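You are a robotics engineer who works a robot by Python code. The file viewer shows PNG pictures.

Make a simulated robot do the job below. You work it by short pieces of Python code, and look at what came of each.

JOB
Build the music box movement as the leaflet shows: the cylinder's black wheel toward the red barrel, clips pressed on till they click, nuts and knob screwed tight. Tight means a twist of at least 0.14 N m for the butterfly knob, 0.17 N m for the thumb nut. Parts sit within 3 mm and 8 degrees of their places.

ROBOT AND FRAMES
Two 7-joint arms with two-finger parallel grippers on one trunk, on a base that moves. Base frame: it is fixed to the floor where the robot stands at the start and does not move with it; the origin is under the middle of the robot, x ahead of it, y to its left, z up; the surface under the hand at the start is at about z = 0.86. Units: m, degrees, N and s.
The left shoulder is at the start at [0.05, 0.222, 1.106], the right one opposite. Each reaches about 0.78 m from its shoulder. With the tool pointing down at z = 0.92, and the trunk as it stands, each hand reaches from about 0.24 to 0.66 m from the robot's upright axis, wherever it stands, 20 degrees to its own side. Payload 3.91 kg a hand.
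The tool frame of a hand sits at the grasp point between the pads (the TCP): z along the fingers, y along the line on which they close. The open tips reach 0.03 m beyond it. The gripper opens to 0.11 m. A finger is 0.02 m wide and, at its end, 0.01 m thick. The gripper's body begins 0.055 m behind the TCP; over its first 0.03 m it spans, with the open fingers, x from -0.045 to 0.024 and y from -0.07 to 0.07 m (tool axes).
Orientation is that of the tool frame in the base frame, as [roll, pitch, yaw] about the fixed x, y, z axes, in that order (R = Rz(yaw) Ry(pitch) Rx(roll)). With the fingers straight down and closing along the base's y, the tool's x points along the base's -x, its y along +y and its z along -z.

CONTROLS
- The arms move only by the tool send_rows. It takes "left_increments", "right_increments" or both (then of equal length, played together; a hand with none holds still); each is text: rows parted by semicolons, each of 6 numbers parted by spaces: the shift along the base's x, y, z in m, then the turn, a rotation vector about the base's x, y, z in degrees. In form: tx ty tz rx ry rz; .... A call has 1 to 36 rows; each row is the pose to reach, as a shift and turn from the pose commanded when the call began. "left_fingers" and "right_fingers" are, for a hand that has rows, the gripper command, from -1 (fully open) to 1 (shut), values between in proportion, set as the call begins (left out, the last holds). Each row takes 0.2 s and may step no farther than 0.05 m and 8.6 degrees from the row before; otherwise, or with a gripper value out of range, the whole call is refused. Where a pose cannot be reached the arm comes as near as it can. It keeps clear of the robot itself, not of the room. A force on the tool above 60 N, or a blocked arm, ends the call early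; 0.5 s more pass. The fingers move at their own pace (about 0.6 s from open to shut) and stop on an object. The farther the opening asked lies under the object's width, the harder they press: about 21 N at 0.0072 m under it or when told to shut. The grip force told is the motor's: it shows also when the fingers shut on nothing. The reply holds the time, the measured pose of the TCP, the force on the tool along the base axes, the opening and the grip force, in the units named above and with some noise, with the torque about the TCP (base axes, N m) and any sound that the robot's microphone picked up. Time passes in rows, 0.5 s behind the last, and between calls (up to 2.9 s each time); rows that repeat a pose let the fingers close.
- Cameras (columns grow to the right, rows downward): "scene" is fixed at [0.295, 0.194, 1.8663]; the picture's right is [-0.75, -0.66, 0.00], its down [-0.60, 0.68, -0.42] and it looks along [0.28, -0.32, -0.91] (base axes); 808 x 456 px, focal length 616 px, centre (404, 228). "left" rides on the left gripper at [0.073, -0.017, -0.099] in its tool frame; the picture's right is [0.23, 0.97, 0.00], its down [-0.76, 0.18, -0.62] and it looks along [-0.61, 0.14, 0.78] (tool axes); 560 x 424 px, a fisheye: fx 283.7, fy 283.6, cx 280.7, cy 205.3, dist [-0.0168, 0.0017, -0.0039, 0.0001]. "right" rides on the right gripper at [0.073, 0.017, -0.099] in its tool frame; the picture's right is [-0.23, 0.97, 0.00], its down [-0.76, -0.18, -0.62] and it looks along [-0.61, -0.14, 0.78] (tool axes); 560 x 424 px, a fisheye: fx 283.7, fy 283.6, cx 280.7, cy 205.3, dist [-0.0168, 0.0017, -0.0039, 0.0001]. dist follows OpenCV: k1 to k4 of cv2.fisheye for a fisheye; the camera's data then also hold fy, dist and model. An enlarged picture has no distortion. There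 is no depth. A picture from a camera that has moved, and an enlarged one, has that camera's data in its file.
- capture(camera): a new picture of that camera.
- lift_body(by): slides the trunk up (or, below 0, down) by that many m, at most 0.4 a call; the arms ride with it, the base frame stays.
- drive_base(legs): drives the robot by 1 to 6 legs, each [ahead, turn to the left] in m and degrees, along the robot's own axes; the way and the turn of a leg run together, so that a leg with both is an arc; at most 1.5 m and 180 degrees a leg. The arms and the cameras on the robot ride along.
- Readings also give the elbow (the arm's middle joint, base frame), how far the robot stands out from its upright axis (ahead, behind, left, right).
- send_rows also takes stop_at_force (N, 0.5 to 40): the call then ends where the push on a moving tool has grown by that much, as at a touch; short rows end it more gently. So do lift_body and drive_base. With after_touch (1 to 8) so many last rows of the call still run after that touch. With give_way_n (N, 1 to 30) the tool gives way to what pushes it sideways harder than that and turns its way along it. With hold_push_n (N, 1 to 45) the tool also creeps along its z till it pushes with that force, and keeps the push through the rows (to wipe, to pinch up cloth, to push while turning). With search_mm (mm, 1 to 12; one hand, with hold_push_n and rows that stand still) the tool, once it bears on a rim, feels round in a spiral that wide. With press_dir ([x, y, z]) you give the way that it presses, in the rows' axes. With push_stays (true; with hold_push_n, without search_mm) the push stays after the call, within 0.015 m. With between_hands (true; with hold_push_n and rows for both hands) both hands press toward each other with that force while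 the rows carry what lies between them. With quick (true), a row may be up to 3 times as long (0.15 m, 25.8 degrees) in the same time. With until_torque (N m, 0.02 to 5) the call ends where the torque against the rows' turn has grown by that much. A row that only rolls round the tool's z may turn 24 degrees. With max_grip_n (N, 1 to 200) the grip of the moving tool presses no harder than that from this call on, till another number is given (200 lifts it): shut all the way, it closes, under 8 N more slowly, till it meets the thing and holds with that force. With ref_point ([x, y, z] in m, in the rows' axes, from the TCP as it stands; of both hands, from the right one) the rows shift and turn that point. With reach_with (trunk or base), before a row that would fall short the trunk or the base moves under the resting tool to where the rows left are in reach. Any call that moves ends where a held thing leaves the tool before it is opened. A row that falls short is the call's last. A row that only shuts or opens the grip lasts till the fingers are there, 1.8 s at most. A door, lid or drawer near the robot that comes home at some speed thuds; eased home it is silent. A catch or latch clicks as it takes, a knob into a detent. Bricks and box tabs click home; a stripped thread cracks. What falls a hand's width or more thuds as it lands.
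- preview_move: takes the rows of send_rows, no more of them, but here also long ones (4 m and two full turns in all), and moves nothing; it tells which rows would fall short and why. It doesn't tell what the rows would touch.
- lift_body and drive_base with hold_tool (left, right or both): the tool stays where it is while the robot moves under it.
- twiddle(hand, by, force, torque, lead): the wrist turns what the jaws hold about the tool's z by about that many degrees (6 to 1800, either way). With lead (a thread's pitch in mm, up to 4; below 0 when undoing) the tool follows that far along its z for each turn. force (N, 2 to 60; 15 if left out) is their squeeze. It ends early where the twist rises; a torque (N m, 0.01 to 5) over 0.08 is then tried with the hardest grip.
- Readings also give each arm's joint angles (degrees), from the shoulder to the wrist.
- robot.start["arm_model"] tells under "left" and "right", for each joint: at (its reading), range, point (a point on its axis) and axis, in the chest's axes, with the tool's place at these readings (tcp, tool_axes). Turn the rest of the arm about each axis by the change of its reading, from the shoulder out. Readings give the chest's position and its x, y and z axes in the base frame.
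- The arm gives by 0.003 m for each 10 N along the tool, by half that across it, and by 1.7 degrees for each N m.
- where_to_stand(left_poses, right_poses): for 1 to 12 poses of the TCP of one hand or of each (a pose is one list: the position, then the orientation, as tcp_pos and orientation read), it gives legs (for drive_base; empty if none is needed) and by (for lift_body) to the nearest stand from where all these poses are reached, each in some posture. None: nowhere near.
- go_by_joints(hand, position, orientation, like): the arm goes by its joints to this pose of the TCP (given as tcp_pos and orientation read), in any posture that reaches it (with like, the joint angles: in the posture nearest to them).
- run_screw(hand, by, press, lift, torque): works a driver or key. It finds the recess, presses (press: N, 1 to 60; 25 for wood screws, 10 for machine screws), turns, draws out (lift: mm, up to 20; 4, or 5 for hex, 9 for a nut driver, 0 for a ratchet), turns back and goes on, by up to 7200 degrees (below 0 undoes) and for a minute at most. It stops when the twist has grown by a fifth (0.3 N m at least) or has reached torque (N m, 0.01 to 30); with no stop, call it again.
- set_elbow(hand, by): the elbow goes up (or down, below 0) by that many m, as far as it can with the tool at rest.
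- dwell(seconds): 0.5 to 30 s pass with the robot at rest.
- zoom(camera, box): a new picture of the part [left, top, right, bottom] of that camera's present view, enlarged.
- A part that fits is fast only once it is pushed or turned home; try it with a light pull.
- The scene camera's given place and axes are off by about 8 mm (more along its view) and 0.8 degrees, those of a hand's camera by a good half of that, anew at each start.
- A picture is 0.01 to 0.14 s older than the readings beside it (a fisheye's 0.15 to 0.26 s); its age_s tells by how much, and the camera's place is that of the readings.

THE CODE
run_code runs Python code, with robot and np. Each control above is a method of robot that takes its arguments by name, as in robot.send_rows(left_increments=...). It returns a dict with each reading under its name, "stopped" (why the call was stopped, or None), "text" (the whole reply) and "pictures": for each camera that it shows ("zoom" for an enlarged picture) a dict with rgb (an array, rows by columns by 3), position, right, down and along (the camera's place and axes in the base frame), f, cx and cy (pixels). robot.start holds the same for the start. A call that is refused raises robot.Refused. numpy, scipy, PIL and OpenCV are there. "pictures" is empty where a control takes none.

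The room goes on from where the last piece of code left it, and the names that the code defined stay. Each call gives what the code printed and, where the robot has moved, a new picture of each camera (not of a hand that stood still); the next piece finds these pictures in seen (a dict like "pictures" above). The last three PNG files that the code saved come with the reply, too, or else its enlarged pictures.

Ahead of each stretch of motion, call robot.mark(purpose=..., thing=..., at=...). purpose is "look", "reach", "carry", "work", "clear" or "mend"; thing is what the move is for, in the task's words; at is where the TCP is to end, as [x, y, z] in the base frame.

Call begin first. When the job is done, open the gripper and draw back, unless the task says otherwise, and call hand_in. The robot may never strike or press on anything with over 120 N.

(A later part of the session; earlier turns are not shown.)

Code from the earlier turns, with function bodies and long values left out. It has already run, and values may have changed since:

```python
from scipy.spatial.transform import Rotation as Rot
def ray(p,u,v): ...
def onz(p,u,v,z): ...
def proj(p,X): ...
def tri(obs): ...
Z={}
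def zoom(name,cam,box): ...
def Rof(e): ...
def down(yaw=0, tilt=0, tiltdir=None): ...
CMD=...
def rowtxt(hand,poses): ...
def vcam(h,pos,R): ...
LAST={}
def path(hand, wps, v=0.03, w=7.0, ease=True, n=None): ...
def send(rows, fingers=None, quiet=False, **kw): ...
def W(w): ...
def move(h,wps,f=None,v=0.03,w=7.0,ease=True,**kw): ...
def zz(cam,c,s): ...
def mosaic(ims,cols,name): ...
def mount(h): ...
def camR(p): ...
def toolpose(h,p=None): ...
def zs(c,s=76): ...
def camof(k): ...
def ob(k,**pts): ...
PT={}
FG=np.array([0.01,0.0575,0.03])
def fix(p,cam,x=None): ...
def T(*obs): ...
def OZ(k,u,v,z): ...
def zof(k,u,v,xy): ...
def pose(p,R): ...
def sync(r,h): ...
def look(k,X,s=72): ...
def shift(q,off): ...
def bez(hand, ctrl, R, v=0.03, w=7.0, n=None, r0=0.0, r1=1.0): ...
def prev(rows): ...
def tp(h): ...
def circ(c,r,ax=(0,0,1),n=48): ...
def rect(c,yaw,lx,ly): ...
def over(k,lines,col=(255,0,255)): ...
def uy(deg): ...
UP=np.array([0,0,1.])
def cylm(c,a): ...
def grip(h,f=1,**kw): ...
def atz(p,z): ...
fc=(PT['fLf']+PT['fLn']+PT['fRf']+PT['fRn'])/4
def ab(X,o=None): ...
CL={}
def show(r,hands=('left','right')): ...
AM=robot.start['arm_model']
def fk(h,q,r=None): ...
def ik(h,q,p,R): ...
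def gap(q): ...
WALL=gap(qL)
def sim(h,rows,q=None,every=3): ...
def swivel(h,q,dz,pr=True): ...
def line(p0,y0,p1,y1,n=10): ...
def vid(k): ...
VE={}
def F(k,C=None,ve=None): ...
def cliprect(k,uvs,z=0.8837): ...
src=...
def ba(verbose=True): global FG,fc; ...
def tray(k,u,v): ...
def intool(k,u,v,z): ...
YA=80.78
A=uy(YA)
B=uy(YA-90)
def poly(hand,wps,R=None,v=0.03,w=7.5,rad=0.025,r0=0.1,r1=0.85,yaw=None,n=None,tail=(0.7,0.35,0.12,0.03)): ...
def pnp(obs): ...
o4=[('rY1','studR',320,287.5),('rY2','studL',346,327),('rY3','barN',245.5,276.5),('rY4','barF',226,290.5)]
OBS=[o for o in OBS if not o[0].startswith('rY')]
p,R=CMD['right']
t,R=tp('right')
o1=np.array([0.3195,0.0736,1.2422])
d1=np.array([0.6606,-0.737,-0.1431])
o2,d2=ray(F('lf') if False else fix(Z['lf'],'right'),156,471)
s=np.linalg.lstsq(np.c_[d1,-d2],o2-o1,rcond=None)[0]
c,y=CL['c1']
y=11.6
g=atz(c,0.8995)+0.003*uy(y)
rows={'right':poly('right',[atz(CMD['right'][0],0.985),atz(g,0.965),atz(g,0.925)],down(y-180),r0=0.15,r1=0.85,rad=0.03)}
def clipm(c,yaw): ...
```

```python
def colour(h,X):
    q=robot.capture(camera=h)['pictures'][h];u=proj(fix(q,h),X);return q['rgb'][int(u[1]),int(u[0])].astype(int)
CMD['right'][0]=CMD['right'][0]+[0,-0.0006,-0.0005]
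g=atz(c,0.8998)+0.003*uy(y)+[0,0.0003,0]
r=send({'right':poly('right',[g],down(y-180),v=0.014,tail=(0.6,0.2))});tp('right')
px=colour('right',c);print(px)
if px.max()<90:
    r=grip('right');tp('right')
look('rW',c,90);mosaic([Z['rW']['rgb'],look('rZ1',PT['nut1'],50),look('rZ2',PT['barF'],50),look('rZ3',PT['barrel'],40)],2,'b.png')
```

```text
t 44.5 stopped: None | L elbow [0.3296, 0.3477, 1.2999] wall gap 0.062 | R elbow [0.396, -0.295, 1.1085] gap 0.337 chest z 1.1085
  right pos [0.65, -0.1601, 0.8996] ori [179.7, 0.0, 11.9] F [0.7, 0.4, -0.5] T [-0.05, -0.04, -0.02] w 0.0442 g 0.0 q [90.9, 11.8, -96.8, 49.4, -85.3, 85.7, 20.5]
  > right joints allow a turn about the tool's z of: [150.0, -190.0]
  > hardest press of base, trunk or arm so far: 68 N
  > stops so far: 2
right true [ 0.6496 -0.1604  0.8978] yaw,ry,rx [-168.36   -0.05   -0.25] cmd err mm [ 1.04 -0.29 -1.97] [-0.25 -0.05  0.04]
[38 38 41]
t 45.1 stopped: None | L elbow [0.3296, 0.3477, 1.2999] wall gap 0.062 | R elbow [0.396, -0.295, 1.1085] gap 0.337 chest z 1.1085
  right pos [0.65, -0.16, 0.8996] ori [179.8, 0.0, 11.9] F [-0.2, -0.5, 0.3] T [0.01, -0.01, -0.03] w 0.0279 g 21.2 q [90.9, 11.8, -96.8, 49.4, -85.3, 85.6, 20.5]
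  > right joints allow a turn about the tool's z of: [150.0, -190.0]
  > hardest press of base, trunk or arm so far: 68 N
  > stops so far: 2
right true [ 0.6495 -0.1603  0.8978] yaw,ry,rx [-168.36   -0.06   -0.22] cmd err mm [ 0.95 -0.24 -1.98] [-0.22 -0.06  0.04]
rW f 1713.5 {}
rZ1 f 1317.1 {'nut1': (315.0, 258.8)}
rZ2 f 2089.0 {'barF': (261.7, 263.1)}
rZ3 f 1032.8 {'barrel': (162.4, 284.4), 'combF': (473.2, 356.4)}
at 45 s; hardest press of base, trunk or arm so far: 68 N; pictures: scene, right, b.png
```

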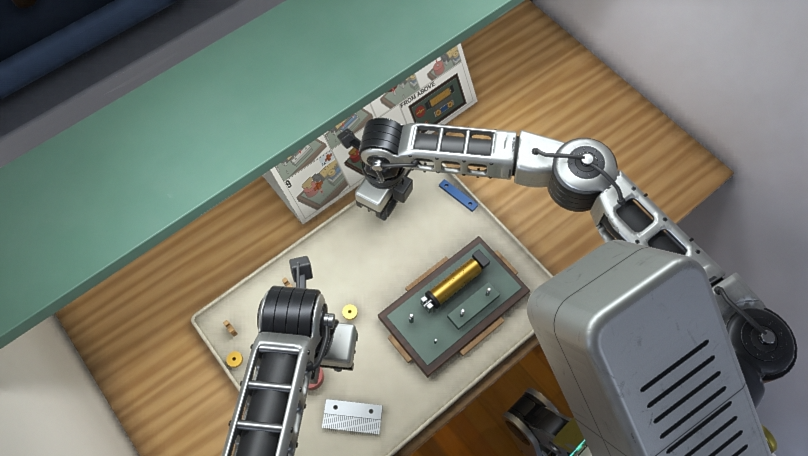

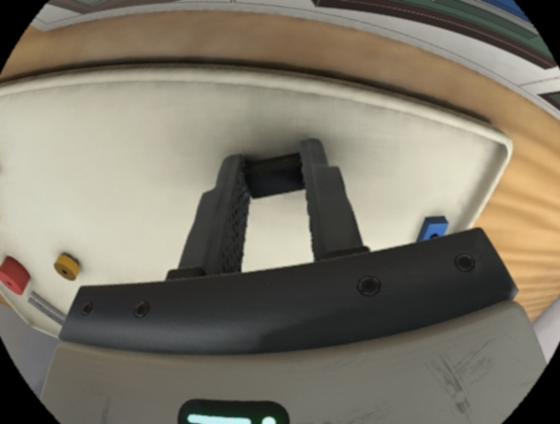

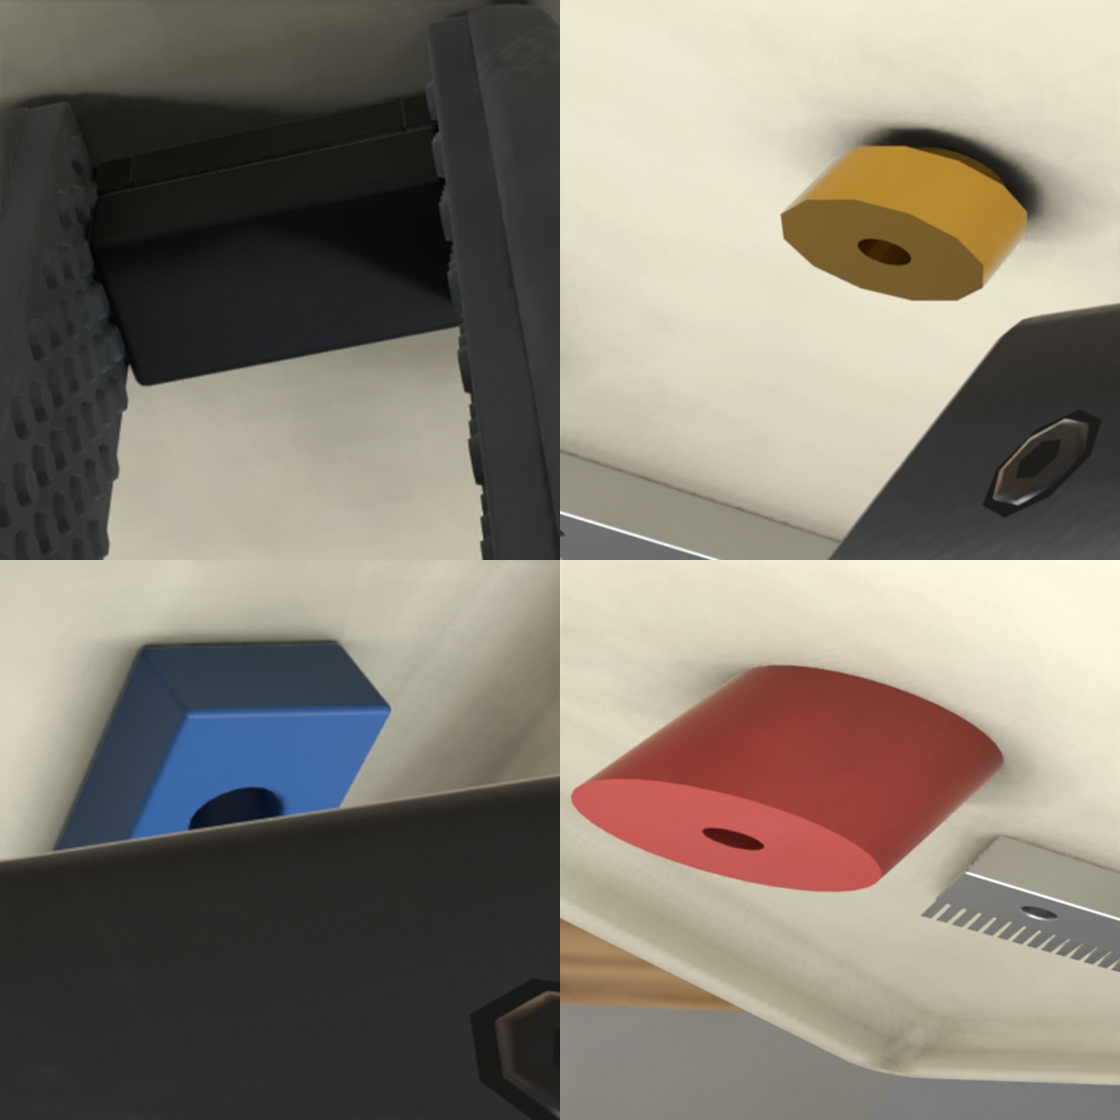

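```python
oz=[('rZ1','nut1',324,252),('rZ3','barrel',173,279),('rZ3','combF',479,352.5)]
OBS+=oz;OBS+=o4[1:]
STATIC=set()
exec(src.replace('[0.0015]*3+[0.003]*3','[0.001]*3+[0.002]*3'));ba()
q=F('rZ1');t,R=toolpose('right',Z['rZ1']);print('cmd',CMD['right'][0],'told',t,'fit',t+VE[vid('rZ1')][:3])
print([np.degrees(v[3:]).round(2).tolist() for v in VE.values()])
for z in [0.015,0.016,0.017]: print(z,intool('rW',95,252,z),intool('rW',444,178,z),intool('rW',141,387,z),intool('rW',458,326,z))
for z in [0.028,0.029,0.030]: print(z,intool('rW',99,164,z),intool('rW',425,93,z))
print('tips',intool('rW',68,101,FG[2]),intool('rW',428,23,FG[2]))
```

```text
scene [ 5.58 -9.89 -0.12] [-0.58 -0.32 -0.03] sd [2.42 2.53 1.68]
left [0.9  0.08 4.84] [ 0.08  0.35 -0.19] sd [0.28 0.72 0.9 ]
right [2.32 1.58 4.32] [0.22 0.18 0.23] sd [0.27 0.71 0.88]
arbor [ 0.4758 -0.0282  0.926 ] [0.3 0.4 1.1]
barF [ 0.5985 -0.2647  0.8775] [0.5 0.4 1.2]
barN [ 0.5423 -0.2646  0.8776] [0.4 0.4 1.2]
barrel [0.5386 0.1432 0.8943] [0.4 0.5 1.1]
combF [0.4752 0.1513 0.8789] [0.4 0.5 1.2]
combN [0.4296 0.1189 0.8789] [0.4 0.5 1.2]
fLf [ 0.4794 -0.0632  0.9199] [0.3 0.3 1.1]
fLn [ 0.4649 -0.061   0.9199] [0.3 0.3 1.1]
fRf [ 0.4608 -0.1781  0.9199] [0.3 0.3 1.1]
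fRn [ 0.4465 -0.1758  0.92  ] [0.3 0.3 1.1]
fan [0.6315 0.1091 0.8945] [0.4 0.5 1.2]
gNL [0.4087 0.009  0.8926] [0.4 0.4 1.2]
gNR [ 0.3759 -0.1932  0.8926] [0.4 0.4 1.2]
nut1 [0.5643 0.0255 0.8834] [0.4 0.4 1.1]
nut2 [0.649  0.2056 0.8835] [0.5 0.6 1.2]
pin [ 0.4231 -0.0268  0.9107] [0.4 0.4 1.1]
restRf [0.6793 0.0601 0.8976] [0.5 0.5 1.4]
restRn [0.6649 0.0623 0.8969] [0.4 0.5 1.3]
studL [ 0.4186 -0.086   0.9327] [0.4 0.3 1.1]
studR [ 0.4098 -0.1412  0.9328] [0.4 0.3 1.1]
FG [0.0096 0.0555 0.0267] rms 0.65 worst [(('lfa', 'fLn'), 1.9), (('sD', 'fRn'), 1.8), (('sD', 'fRf'), 1.4), (('lT', 'fRn'), 1.4), (('sD', 'studR'), 1.4)]
dists [55.87, 56.13, 55.91, 116.28, 14.54]
[('l', [0.7, 0.1, 0.4]), ('l', [0.6, -0.8, -1.7]), ('l', [0.2, 0.7, 1.6]), ('l', [-0.6, 0.2, -1.0]), ('l', [-0.7, 0.1, -0.5]), ('l', [0.5, -0.1, -0.2]), ('l', [-0.1, 0.1, -0.3]), ('r', [0.3, -0.0, 0.2]), ('r', [-0.3, 0.4, 0.8]), ('r', [-0.3, -0.3, -0.2]), ('r', [-0.3, -0.4, -0.5]), ('r', [-0.4, -0.1, -0.5]), ('r', [0.6, 0.1, -1.1]), ('r', [0.2, -0.1, 2.3]), ('r', [-1.4, -0.7, 0.1]), ('r', [1.1, 0.5, -0.3]), ('r', [-0.1, 0.5, 0.8])]
cmd [ 0.6486 -0.1601  0.8998] told [ 0.6495 -0.1603  0.8978] fit [ 0.6494 -0.1598  0.8987]
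[[0.1, -0.03, 0.04], [-0.03, -0.05, 0.05], [0.05, 0.01, 0.03], [0.02, 0.07, -0.04], [-0.08, 0.06, -0.21], [-0.02, -0.05, -0.03], [-0.04, -0.07, 0.1], [-0.05, 0.04, -0.02], [-0.02, 0.01, 0.0], [-0.03, 0.02, -0.0], [-0.02, 0.02, 0.02], [-0.05, -0.02, 0.09], [-0.01, 0.01, -0.03], [0.04, 0.06, -0.33], [-0.02, -0.02, 0.18], [-0.03, -0.05, 0.11], [0.03, 0.01, 0.02]]
0.015 [ 0.0024 -0.0136  0.015 ] [0.0027 0.0138 0.015 ] [-0.011  -0.0139  0.015 ] [-0.0109  0.0124  0.015 ]
0.016 [ 0.0018 -0.0139  0.016 ] [0.0021 0.0137 0.016 ] [-0.0117 -0.0142  0.016 ] [-0.0116  0.0124  0.016 ]
0.017 [ 0.0012 -0.0142  0.017 ] [0.0015 0.0137 0.017 ] [-0.0124 -0.0144  0.017 ] [-0.0124  0.0123  0.017 ]
0.028 [ 0.0028 -0.0144  0.028 ] [0.0031 0.0132 0.028 ]
0.029 [ 0.0023 -0.0146  0.029 ] [0.0025 0.0131 0.029 ]
0.03 [ 0.0018 -0.0149  0.03  ] [0.002  0.0131 0.03  ]
tips [ 0.0096 -0.0147  0.0267] [0.0096 0.0146 0.0267]
at 45 s; hardest press of base, trunk or arm so far: 68 N; pictures: none, as the robot has not moved
```

```python
fR=(PT['fRf']+PT['fRn'])/2;fL=(PT['fLf']+PT['fLn'])/2
CMD['right'][0]=CMD['right'][0]+[0.0008,0.0002,-0.0007];CMD['right'][1]=Rot.from_rotvec(np.radians([-0.25,-0.03,0.15]))*CMD['right'][1]
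inh=np.array([-0.005,0,0.0293])
tgt=atz(fL+0.005*A,0.9535)
rows={'right':poly('right',[atz(CMD['right'][0],0.96),atz(tgt+0.03*B,0.965),atz(tgt,0.965),tgt],down(YA-180),r0=0.1,r1=0.85,rad=0.035)}
prev(rows)
robot.mark(purpose='carry',thing='clip',at=list(atz(tgt,0.9445)))
r=send(rows);t,R=tp('right');print(ab(t+R.apply(inh)),ab(fL))
mosaic([look('rX',fL,110),look('rb1',PT['arbor'],70),look('rb2',PT['pin'],60),look('rb3',PT['studL'],60)],2,'a.png');mosaic([look('lb1',fL,44)],1,'b.png')
```

```text
every row is in reach
t 49.0 stopped: None | L elbow [0.3296, 0.3477, 1.2999] wall gap 0.062 | R elbow [0.384, -0.3302, 1.1473] gap 0.301 chest z 1.1077
  right pos [0.4733, -0.0584, 0.9544] ori [-179.8, 0.1, 80.7] F [-0.8, 0.1, -0.9] T [0.01, 0.03, 0.02] w 0.0279 g 20.8 q [97.8, 18.9, -92.3, 99.8, -82.5, 89.1, -5.1]
  > right joints allow a turn about the tool's z of: [180.0, -160.0]
  > hardest press of base, trunk or arm so far: 68 N
  > stops so far: 2
right true [ 0.4734 -0.0576  0.9534] yaw,ry,rx [-99.53   0.13  -0.21] cmd err mm [ 0.49 -0.47 -0.08] [-0.21  0.13 -0.31]
[ 57.64   0.42 924.14] [ 58.15  -0.06 919.94]
rX f 1366.6 {'arbor': (172.1, 8.8), 'fLf': (348.5, 274.8), 'fLn': (218.3, 302.9)}
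rb1 f 1931.2 {'arbor': (293.8, 302.0)}
rb2 f 2036.0 {'pin': (305.8, 295.7)}
rb3 f 2089.0 {'studL': (289.3, 273.7)}
lb1 f 1148.4 {'arbor': (12.4, 446.0), 'fLf': (248.0, 205.7), 'fLn': (249.1, 327.7)}
at 49 s; hardest press of base, trunk or arm so far: 68 N; pictures: scene, right, a.png, b.png
```

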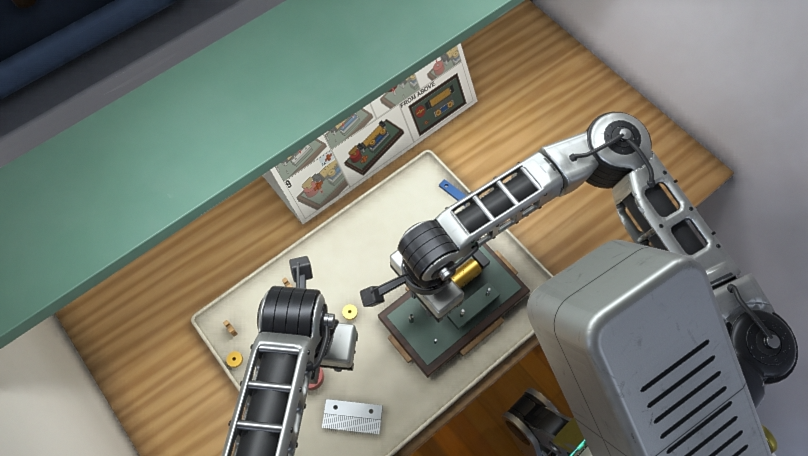

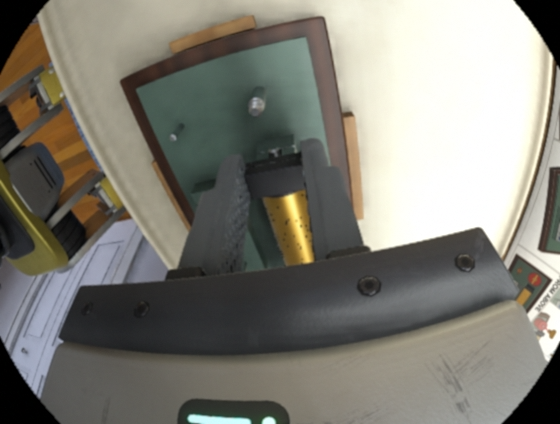

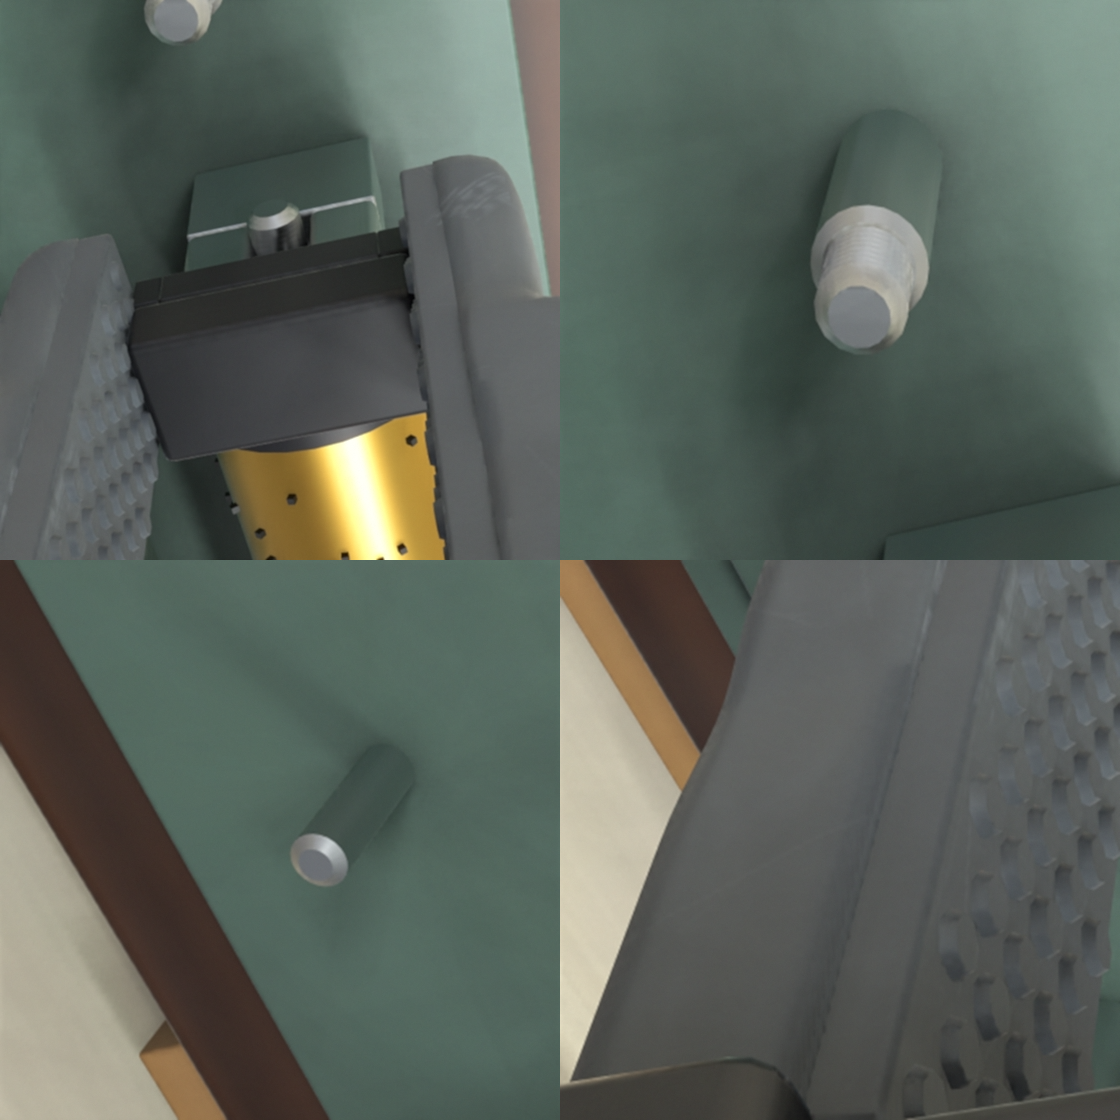

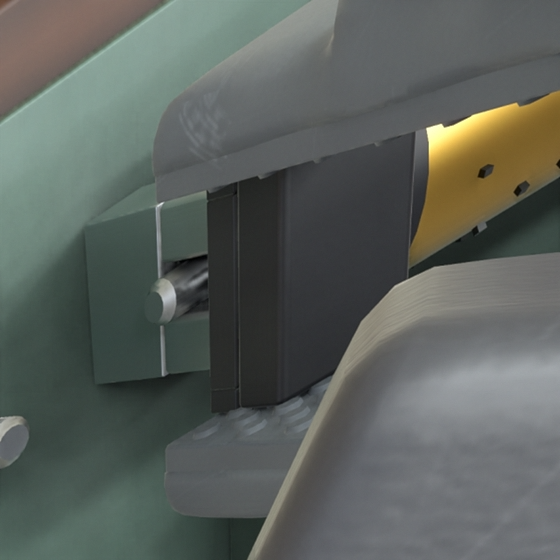

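```python
t,R=pnp([('rb1','arbor',299,317),('rb2','pin',316.5,304)]);print(ab(t+R.apply(inh)),ab(fL))
print('fork edge',ab(T(('rX',187,237),('lb1',164,376))[0]),ab(T(('rX',376,198),('lb1',158,202))[0]))
print('clip inner',ab(T(('rX',163,277),('lb1',211,389))[0]),ab(T(('rX',377,233),('lb1',207,198))[0]))
print('axle end',ab(T(('rX',272,208),('lb1',153,307))[0]))
```

```text
pnp shift mm [0.33 1.2  0.95] [-0.01  0.03  0.05] res [0.4 0.4]
[ 58.87   0.54 925.1 ] [ 58.15  -0.06 919.94]
fork edge [ 57.49 -12.45 901.5 ] [ 58.47  10.88 903.56]
clip inner [ 61.4  -12.96 917.55] [ 62.31  11.09 919.23]
axle end [ 61.4   -0.92 906.36]
at 49 s; hardest press of base, trunk or arm so far: 68 N; pictures: none, as the robot has not moved
```

```python
p=CMD['right'][0]-0.0007*A-0.0003*B;R=CMD['right'][1]
r=send({'right':[(atz(p,z),R) for z in [0.952,0.950,0.9485,0.9475]]},stop_at_force=5);t,R=tp('right');print(ab(t+R.apply(inh)))
robot.mark(purpose='work',thing='clip',at=list(atz(CMD['right'][0],0.9445)))
r=send({'right':[tuple(CMD['right'])]*3},hold_push_n=20,search_mm=2);t,R=tp('right');print(ab(t+R.apply(inh)),ab(fL))
if 'snap' in r['text']:
    p,R=CMD['right'];r=send({'right':[(p+UP*0.001,R),(p+UP*0.0018,R)]});t,R=tp('right');print(ab(t+R.apply(inh)))
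mosaic([look('rX',fL,110),look('lb1',fL,44)],2,'a.png')
```

```text
t 49.9 stopped: None | L elbow [0.3296, 0.3477, 1.2999] wall gap 0.062 | R elbow [0.3807, -0.3325, 1.1431] gap 0.298 chest z 1.1077
  right pos [0.4725, -0.0578, 0.9489] ori [-179.7, 0.1, 80.7] F [-0.3, -0.3, -0.3] T [-0.02, 0.01, -0.01] w 0.0279 g 21.4 q [97.3, 19.0, -92.7, 100.1, -83.1, 88.7, -4.9]
  > right joints allow a turn about the tool's z of: [180.0, -160.0]
  > hardest press of base, trunk or arm so far: 68 N
  > stops so far: 2
right true [ 0.4724 -0.0577  0.9486] yaw,ry,rx [-99.44   0.14  -0.05] cmd err mm [-0.12  0.11  1.13] [-0.05  0.14 -0.22]
[ 57.51  -0.59 919.33]
t 51.7 stopped: stopped in row 3 (right hand): it sank and bears again, or is held from two sides; the commanded pose is now the measured one | L elbow [0.3296, 0.3477, 1.2999] wall gap 0.062 | R elbow [0.3844, -0.332, 1.1437] gap 0.299 chest z 1.1073
  right pos [0.4728, -0.0585, 0.945] ori [179.8, 0.1, 80.6] F [-2.0, -1.6, 1.1] T [-0.02, 0.02, -0.03] w 0.0279 g 20.9 q [96.9, 19.1, -93.0, 100.4, -83.8, 88.2, -4.7]
  > right joints allow a turn about the tool's z of: [180.0, -160.0]
  > the right tool went since the first touch: [0.0001, -0.0003, -0.0008]
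  > heard: snap
  > hardest press of base, trunk or arm so far: 68 N
  > stops so far: 2
  > stopped in row 3 (right hand): it sank and bears again, or is held from two sides; the commanded pose is now the measured one
right true [ 0.4718 -0.0582  0.9445] yaw,ry,rx [-99.47  -0.2   -0.09] cmd err mm [0. 0. 0.] [0. 0. 0.]
[ 56.94  -0.96 915.22] [ 58.15  -0.06 919.94]
t 52.3 stopped: None | L elbow [0.3296, 0.3477, 1.2999] wall gap 0.062 | R elbow [0.3826, -0.3303, 1.1419] gap 0.300 chest z 1.1076
  right pos [0.4728, -0.0585, 0.945] ori [179.9, 0.1, 80.6] F [-1.7, -1.5, -0.3] T [0.02, -0.03, 0.02] w 0.0279 g 20.9 q [96.9, 19.1, -93.0, 100.4, -83.8, 88.2, -4.7]
  > right joints allow a turn about the tool's z of: [180.0, -160.0]
  > hardest press of base, trunk or arm so far: 68 N
  > stops so far: 2
right true [ 0.4719 -0.0582  0.9445] yaw,ry,rx [-99.46  -0.13  -0.12] cmd err mm [ 0.08 -0.04 -1.84] [-0.02  0.07  0.  ]
[ 56.9   -0.91 915.18]
rX f 1374.4 {'fLf': (352.3, 272.9), 'fLn': (214.1, 302.4)}
lb1 f 1159.4 {'arbor': (18.4, 445.1), 'fLf': (255.9, 202.8), 'fLn': (257.2, 325.8)}
at 52 s; hardest press of base, trunk or arm so far: 68 N; pictures: scene, right, a.png
```

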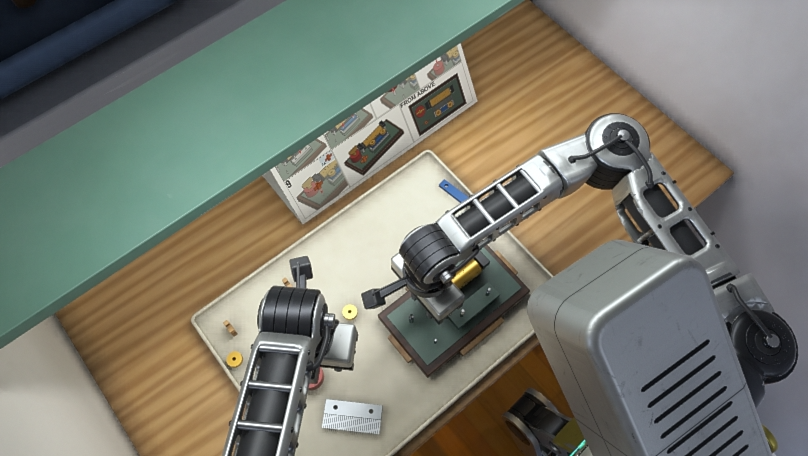

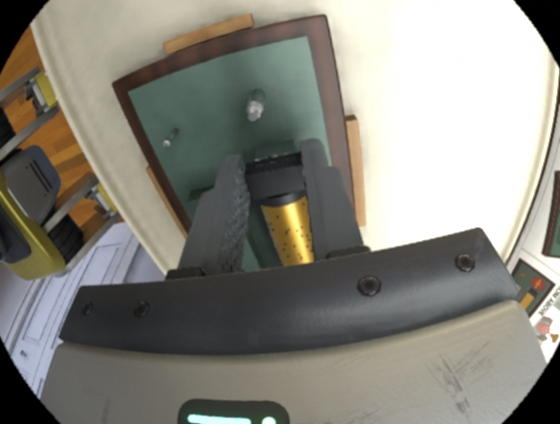

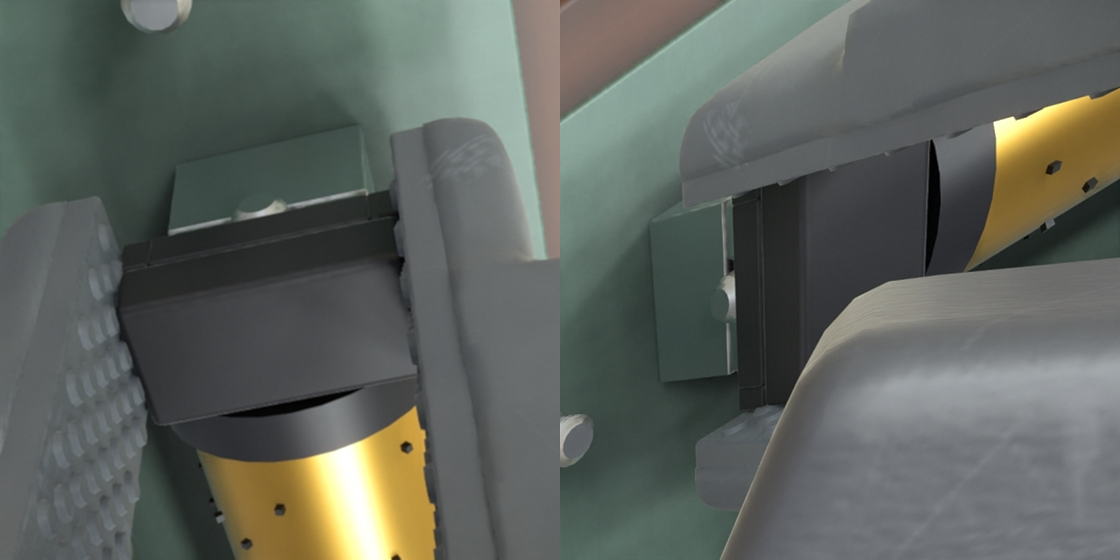

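```python
p,R=CMD['right'];r=send({'right':[(p+UP*0.0015,R)]});t,R=tp('right');print(ab(t+R.apply(inh)))
bm=(PT['barN']+PT['barF'])/2;zb=bm[2];print(bm)
print('bar corners',[OZ(*o,zb).round(4) for o in [('rS2',213,175),('rS2',374,200),('rT2',253,387),('rT2',422,403),('rY3',123,254),('rY3',139,366)]])
for z in [0.872,0.876,0.880]:
    print(z,'outer',[round(OZ(*o,z)@A,4) for o in [('rS2',73,0),('rS2',226,558),('rY3',0,451),('rY3',559,357),('sC',534,0),('sC',807,284),('rH',50,0),('rH',22,370)]],'inner',[round(OZ(*o,z)@A,4) for o in [('sC',513,0),('sC',807,305),('rH',84,0),('rH',58,370)]])
print('finger corner',np.array([0.514,-0.2707,0])@A,np.array([0.530,-0.2717,0])@A)
```

```text
t 52.7 stopped: None | L elbow [0.3296, 0.3477, 1.2999] wall gap 0.062 | R elbow [0.3826, -0.3303, 1.1419] gap 0.300 chest z 1.1076
  right pos [0.4728, -0.0585, 0.945] ori [179.9, 0.1, 80.6] F [-1.8, -2.4, -4.6] T [0.04, -0.03, 0.03] w 0.0279 g 21.0 q [96.9, 19.1, -93.0, 100.4, -83.8, 88.2, -4.7]
  > right joints allow a turn about the tool's z of: [180.0, -160.0]
  > hardest press of base, trunk or arm so far: 68 N
  > stops so far: 2
right true [ 0.4719 -0.0582  0.9445] yaw,ry,rx [-99.46  -0.12  -0.12] cmd err mm [ 0.06 -0.04 -3.33] [-0.02  0.09  0.  ]
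[ 56.89  -0.94 915.19]
[ 0.5704 -0.2646  0.8776]
bar corners [array([ 0.5306, -0.2723,  0.8776]), array([ 0.5308, -0.2567,  0.8776]), array([ 0.6102, -0.2724,  0.8776]), array([ 0.6103, -0.2568,  0.8776]), array([ 0.5305, -0.2566,  0.8776]), array([ 0.5306, -0.2727,  0.8776])]
0.872 outer [np.float64(-0.197), np.float64(-0.1969), np.float64(-0.1983), np.float64(-0.1985), np.float64(-0.1956), np.float64(-0.1949), np.float64(-0.1914), np.float64(-0.1918)] inner [np.float64(-0.1903), np.float64(-0.1899), np.float64(-0.1846), np.float64(-0.1828)]
0.876 outer [np.float64(-0.1939), np.float64(-0.1939), np.float64(-0.1946), np.float64(-0.1949), np.float64(-0.1939), np.float64(-0.1932), np.float64(-0.1922), np.float64(-0.1926)] inner [np.float64(-0.1886), np.float64(-0.1882), np.float64(-0.1855), np.float64(-0.1838)]
0.88 outer [np.float64(-0.1909), np.float64(-0.1908), np.float64(-0.191), np.float64(-0.1912), np.float64(-0.1922), np.float64(-0.1915), np.float64(-0.193), np.float64(-0.1934)] inner [np.float64(-0.1869), np.float64(-0.1866), np.float64(-0.1864), np.float64(-0.1847)]
finger corner -0.18484662586131043 -0.18327009420111567
at 53 s; hardest press of base, trunk or arm so far: 68 N; pictures: scene
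```

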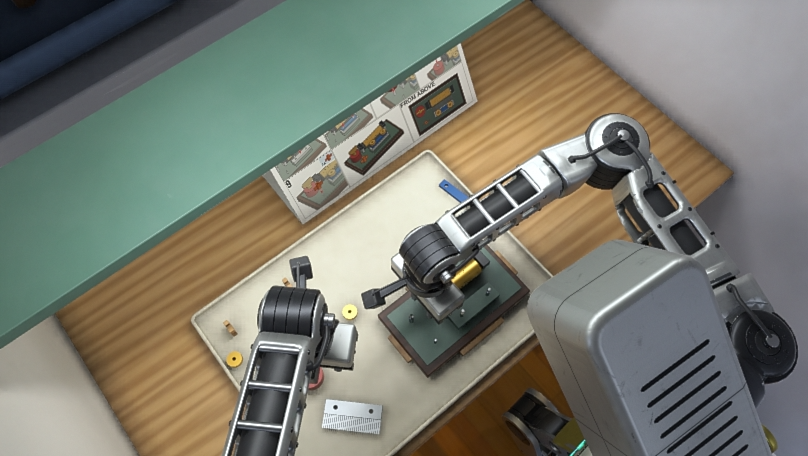

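```python
def mingap(rows):
    q=LAST['r']['left_joint angles'];g=[];qs=[]
    for p,R in rows: q=ik('left',q,p,R);g.append(WALL-gap(q));qs.append(q)
    qs=np.array(qs);print('min wall gap %.3f'%min(g),'q min',qs.min(0).round(0),'max',qs.max(0).round(0));return min(g)
cm=(PT['combF']+PT['combN'])/2;d=PT['combF']-PT['combN'];yc=np.degrees(np.arctan2(d[1],d[0]));print(cm,yc)
gc=atz(cm,0.8988)+0.001*uy(yc+90);gb=atz(bm,0.8985)+[0,0.006,0]
CMD['right'][0]=CMD['right'][0]+[0.0008,0.001,0]
rows={'right':poly('right',[atz(CMD['right'][0],0.98),atz(gb,0.98),atz(gb,0.95)],down(-90.1),r0=0.2,r1=0.85,rad=0.02)}
rows['left']=[tuple(CMD['left'])]*5+poly('left',[atz(gc,0.97),atz(gc,0.925)],down(yc+90),rad=0.04)
assert mingap(rows['left'])>0.03;prev(rows)
robot.mark(purpose='clear',thing='clip',at=list(atz(CMD['right'][0],0.975)))
r=grip('right',W(0.044),quiet=True)
robot.mark(purpose='reach',thing='comb',at=list(gc))
r=send(rows,{'left':W(0.104),'right':W(0.092)});tp('left');tp('right')
mosaic([look('lc1',PT['combF'],70),look('lc2',PT['combN'],70),look('rc1',PT['barN'],70),look('rc2',PT['barF'],70)],2,'a.png');mosaic([look('sM',fc,90)],1,'b.png')
```

```text
[0.4524 0.1351 0.8789] 35.45922511192167
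min wall gap 0.034 q min [ 135.   32. -142.  103.  -66.   54.   -0.] max [ 142.   36. -132.  123.  -50.   76.   14.]
every row is in reach
t 56.9 stopped: None | L elbow [0.3598, 0.3875, 1.2134] wall gap 0.018 | R elbow [0.3333, -0.424, 1.1275] gap 0.200 chest z 1.109
  right pos [0.5732, -0.2606, 0.9488] ori [-179.8, 0.1, 90.1] F [-0.2, -0.4, 0.0] T [0.0, 0.0, 0.01] w 0.0921 g 0.0 q [95.1, 38.8, -92.3, 81.7, -86.1, 91.6, -52.3]
  left pos [0.4506, 0.1361, 0.9242] ori [179.9, 0.2, -54.7] F [-1.1, -0.3, -0.2] T [0.02, 0.0, 0.0] w 0.1044 g 0.0 q [120.7, 44.1, -124.6, 122.5, -77.2, 68.9, 19.7]
  > left joints allow a turn about the tool's z of: [190.0, -160.0]
  > right joints allow a turn about the tool's z of: [220.0, -120.0]
  > hardest press of base, trunk or arm so far: 68 N
  > stops so far: 2
left true [0.4511 0.135  0.9239] yaw,ry,rx [125.41   0.08   0.07] cmd err mm [-0.75 -0.89 -1.06] [ 0.07  0.08 -0.05]
right true [ 0.5723 -0.2606  0.9471] yaw,ry,rx [-89.99   0.23   0.06] cmd err mm [ 1.85 -1.94 -2.9 ] [0.06 0.23 0.11]
lc1 f 2012.1 {'combF': (295.3, 295.0)}
lc2 f 2089.0 {'combN': (267.5, 290.3)}
rc1 f 2060.4 {'barN': (295.8, 291.6)}
rc2 f 2002.0 {'barF': (268.2, 294.2)}
sM f 3122.4 {'arbor': (185.4, 400.8), 'fLf': (249.6, 319.0), 'fLn': (279.5, 353.2), 'fRf': (522.1, 103.5), 'fRn': (552.2, 135.6), 'gNR': (743.7, 261.2), 'studL': (446.3, 378.1), 'studR': (579.3, 269.6)}
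at 57 s; hardest press of base, trunk or arm so far: 68 N; pictures: scene, right, left, a.png, b.png
```

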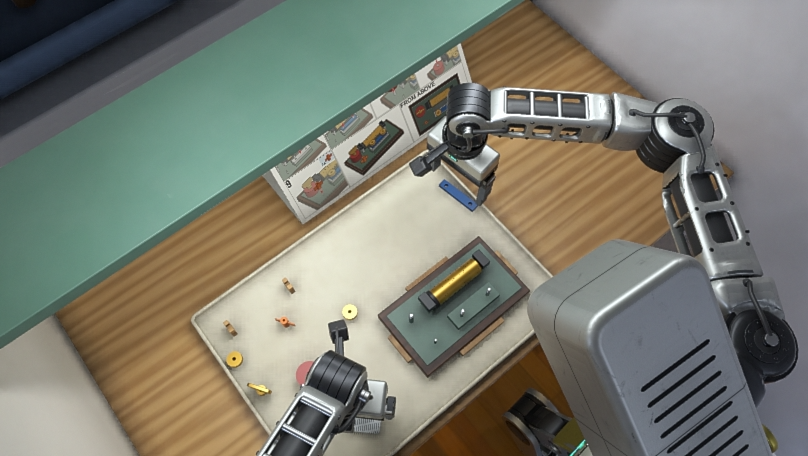

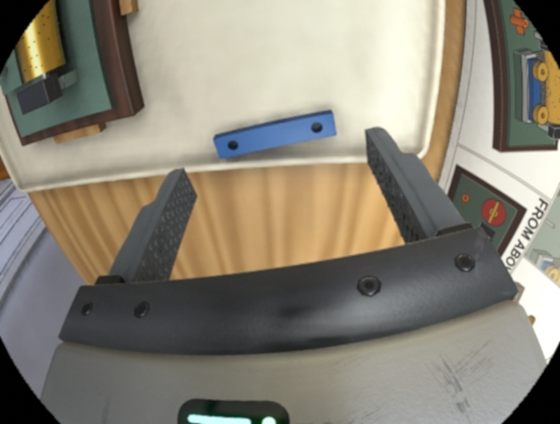

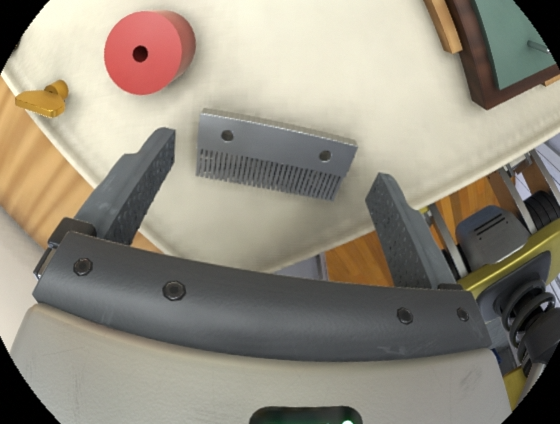

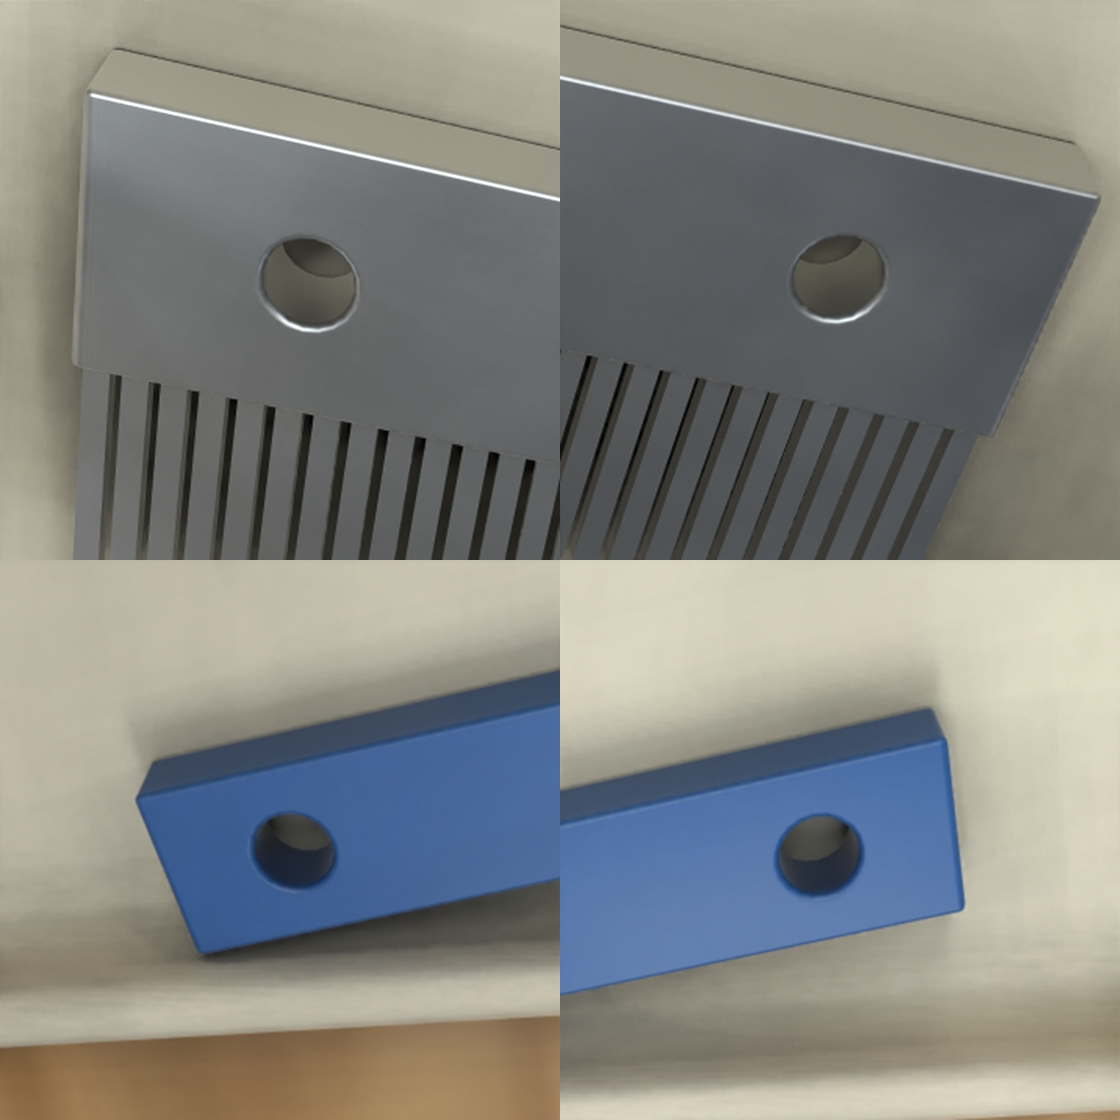

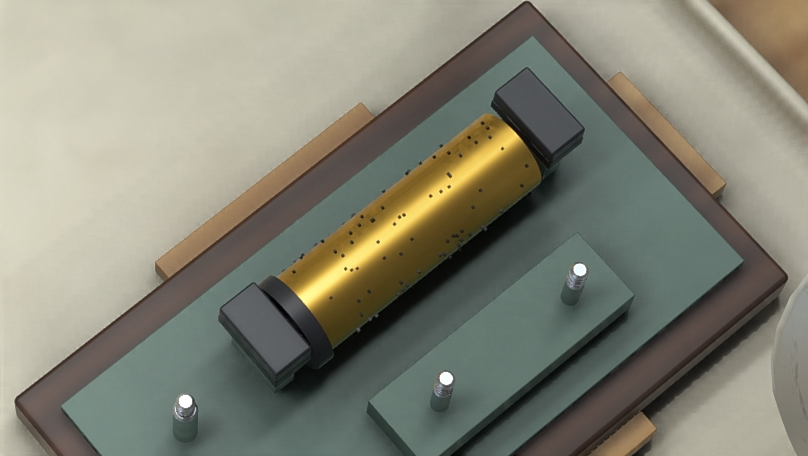

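```python
qn=np.array(LAST['r']['left_joint angles']);print('gap now',WALL-gap(qn))
q0=np.array([141.8,32.5,-132.1,103.1,-49.9,75.7,-0.6]);rg=np.array(AM['left']['range']);mid=rg.mean(1);half=(rg[:,1]-rg[:,0])/2
def nullv(q):
    t,Rc,pts,axs=fk('left',q);J=np.vstack([np.cross(axs,t-pts).T,axs.T]);n=np.linalg.svd(J)[2][-1];return n*np.sign(n[2])
for name,q in dict(start=AM['left']['at'],cyl=[96.2,19.5,-105.3,50.4,-77.2,83.7,-65.1],place=[103.7,0,-102.2,85.2,-74.7,79.3,-11.9],wall=[123.9,48.6,-101,116.6,-64.1,93.8,16.1],raised=q0,now=qn).items():
    q=np.array(q);n=nullv(q);print(name,n.round(2),'to start',round(n@(np.array(AM['left']['at'])-q),1),'to mid',round(n@((mid-q)/half**2)*1e4,1),'cubic',round(n@((mid-q)**3/half**4)*1e4,1))
q2=swivel('left',qn,0.06)
print(pnp([('lc1','combF',309,282.5),('lc2','combN',279.5,279)])[0],CMD['left'][0])
print(pnp([('rc1','barN',293.5,290.5),('rc2','barF',260,295)])[0],CMD['right'][0])
```

```text
gap now 0.002487261891988557
start [-0.49 -0.08  0.65  0.   -0.35  0.41  0.21] to start 0.0 to mid 7.7 cubic -16.3
cyl [-0.28  0.07  0.69 -0.   -0.6   0.28  0.06] to start 9.7 to mid 13.5 cubic 6.7
place [-0.45  0.1   0.52 -0.   -0.53  0.46  0.13] to start 5.3 to mid 8.0 cubic 3.4
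wall [-0.57  0.07  0.68  0.   -0.22  0.36  0.17] to start 1.9 to mid 31.1 cubic 8.3
raised [-0.4   0.3   0.59 -0.   -0.43  0.36  0.31] to start 24.8 to mid 45.4 cubic 35.7
now [-0.51  0.25  0.62 -0.   -0.28  0.45  0.11] to start 27.0 to mid 35.2 cubic 24.3
[ 121.   44. -125.  122.  -77.   69.   20.] [0.361 0.391 1.214] gap 0.002
[ 125.   42. -129.  123.  -75.   65.   19.] [0.359 0.383 1.23 ] gap 0.009
[ 128.   39. -134.  123.  -72.   62.   17.] [0.357 0.374 1.247] gap 0.018
[ 132.   37. -138.  122.  -69.   58.   16.] [0.353 0.363 1.263] gap 0.029
end [ 135.   34. -142.  122.  -67.   54.   14.] [0.351 0.352 1.276] gap 0.039
pnp shift mm [0.18 1.11 0.76] [ 0.01 -0.01  0.02] res [0.2 0.2]
[0.4512 0.1361 0.9247] [0.4518 0.1359 0.925 ]
pnp shift mm [0.62 0.52 1.46] [0.   0.01 0.01] res [0.2 0.2]
[ 0.5729 -0.2601  0.9486] [ 0.5704 -0.2586  0.95  ]
at 57 s; hardest press of base, trunk or arm so far: 68 N; pictures: none, as the robot has not moved
```

```python
OBS+=[('lc1','combF',309,282.5),('lc2','combN',279.5,279),('rc1','barN',293.5,290.5),('rc2','barF',260,295),('rb1','arbor',299,317),('rb2','pin',316.5,304)]
CMD['right'][0]=np.array([0.5729,-0.2601,0.9486]);CMD['left'][0]=np.array([0.4513,0.1361,0.9247])
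robot.mark(purpose='reach',thing='comb',at=list(gc))
r=robot.set_elbow(hand='left',by=0.06);show(r,['left']);print('gap',WALL-gap(r['left_joint angles']))
if r['stopped'] is None:
    R=down(yc+90)
    r=send({'left':[(atz(gc,z),R) for z in [0.915,0.904,0.8988]]});print('gap',WALL-gap(r['left_joint angles']));tp('left')
```

```text
t 57.8 stopped: None | L elbow [0.3493, 0.3536, 1.2722] wall gap 0.053 | R elbow [0.3333, -0.424, 1.1275] gap 0.200 chest z 1.1087
  left pos [0.4504, 0.1362, 0.9241] ori [179.9, 0.2, -54.7] F [0.0, -0.4, -0.3] T [0.03, -0.01, 0.01] w 0.1044 g 0.0 q [134.2, 34.4, -141.6, 122.6, -67.2, 54.9, 14.7]
  > hardest press of base, trunk or arm so far: 68 N
  > stops so far: 2
gap 0.03757613016410882
t 58.8 stopped: None | L elbow [0.3632, 0.3599, 1.2504] wall gap 0.045 | R elbow [0.3333, -0.424, 1.1275] gap 0.200 chest z 1.1086
  left pos [0.4525, 0.1366, 0.8976] ori [179.9, 0.2, -54.7] F [0.9, -0.1, 0.2] T [0.04, -0.04, -0.01] w 0.1044 g 0.3 q [128.1, 36.0, -139.7, 122.4, -73.8, 54.9, 18.1]
  > left joints allow a turn about the tool's z of: [190.0, -150.0]
  > hardest press of base, trunk or arm so far: 68 N
  > stops so far: 2
gap 0.029595939407751792
left true [0.4517 0.1365 0.8986] yaw,ry,rx [125.48   0.15  -0.02] cmd err mm [-0.13  0.59 -0.18] [-0.02  0.15  0.02]
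at 59 s; hardest press of base, trunk or arm so far: 68 N; pictures: scene, left
```

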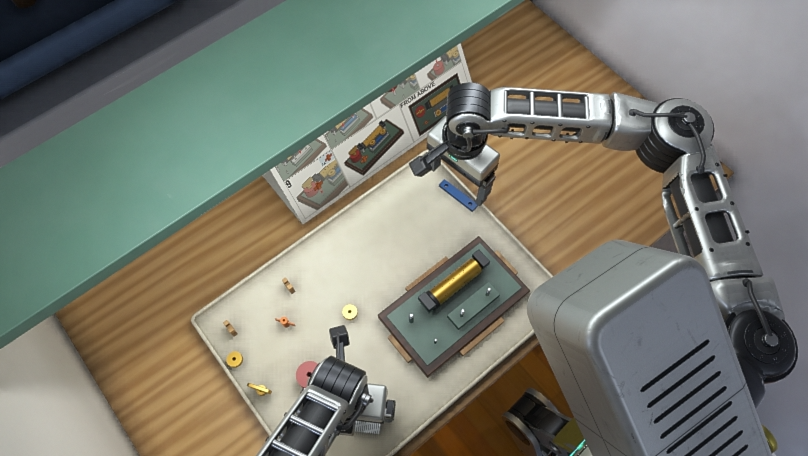

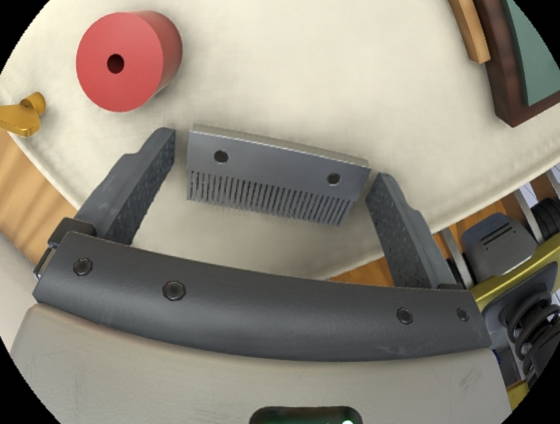

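```python
r=grip('left');print('gap',WALL-gap(r['left_joint angles']));tp('left')
mosaic([look('lc3',PT['combF'],70),look('lc4',PT['combN'],70),look('lc5',PT['barrel'],70)],3,'a.png')
```

```text
t 59.7 stopped: None | L elbow [0.3632, 0.3599, 1.2504] wall gap 0.045 | R elbow [0.3337, -0.4205, 1.1288] gap 0.203 chest z 1.1085
  left pos [0.4523, 0.1365, 0.8976] ori [-180.0, 0.1, -54.8] F [0.1, 0.0, -0.9] T [0.04, -0.06, -0.01] w 0.0895 g 20.5 q [128.2, 35.9, -139.8, 122.5, -73.9, 54.8, 18.3]
  > left joints allow a turn about the tool's z of: [190.0, -150.0]
  > hardest press of base, trunk or arm so far: 68 N
  > stops so far: 2
gap 0.030110919311832518
left true [0.4515 0.1364 0.8986] yaw,ry,rx [125.49   0.08   0.03] cmd err mm [-0.32  0.47 -0.2 ] [0.03 0.08 0.03]
lc3 f 2060.4 {'combF': (293.9, 296.1)}
lc4 f 2089.0 {'combN': (270.1, 285.7)}
lc5 f 1024.9 {'barrel': (332.0, 329.9)}
at 60 s; hardest press of base, trunk or arm so far: 68 N; pictures: scene, left, a.png
```

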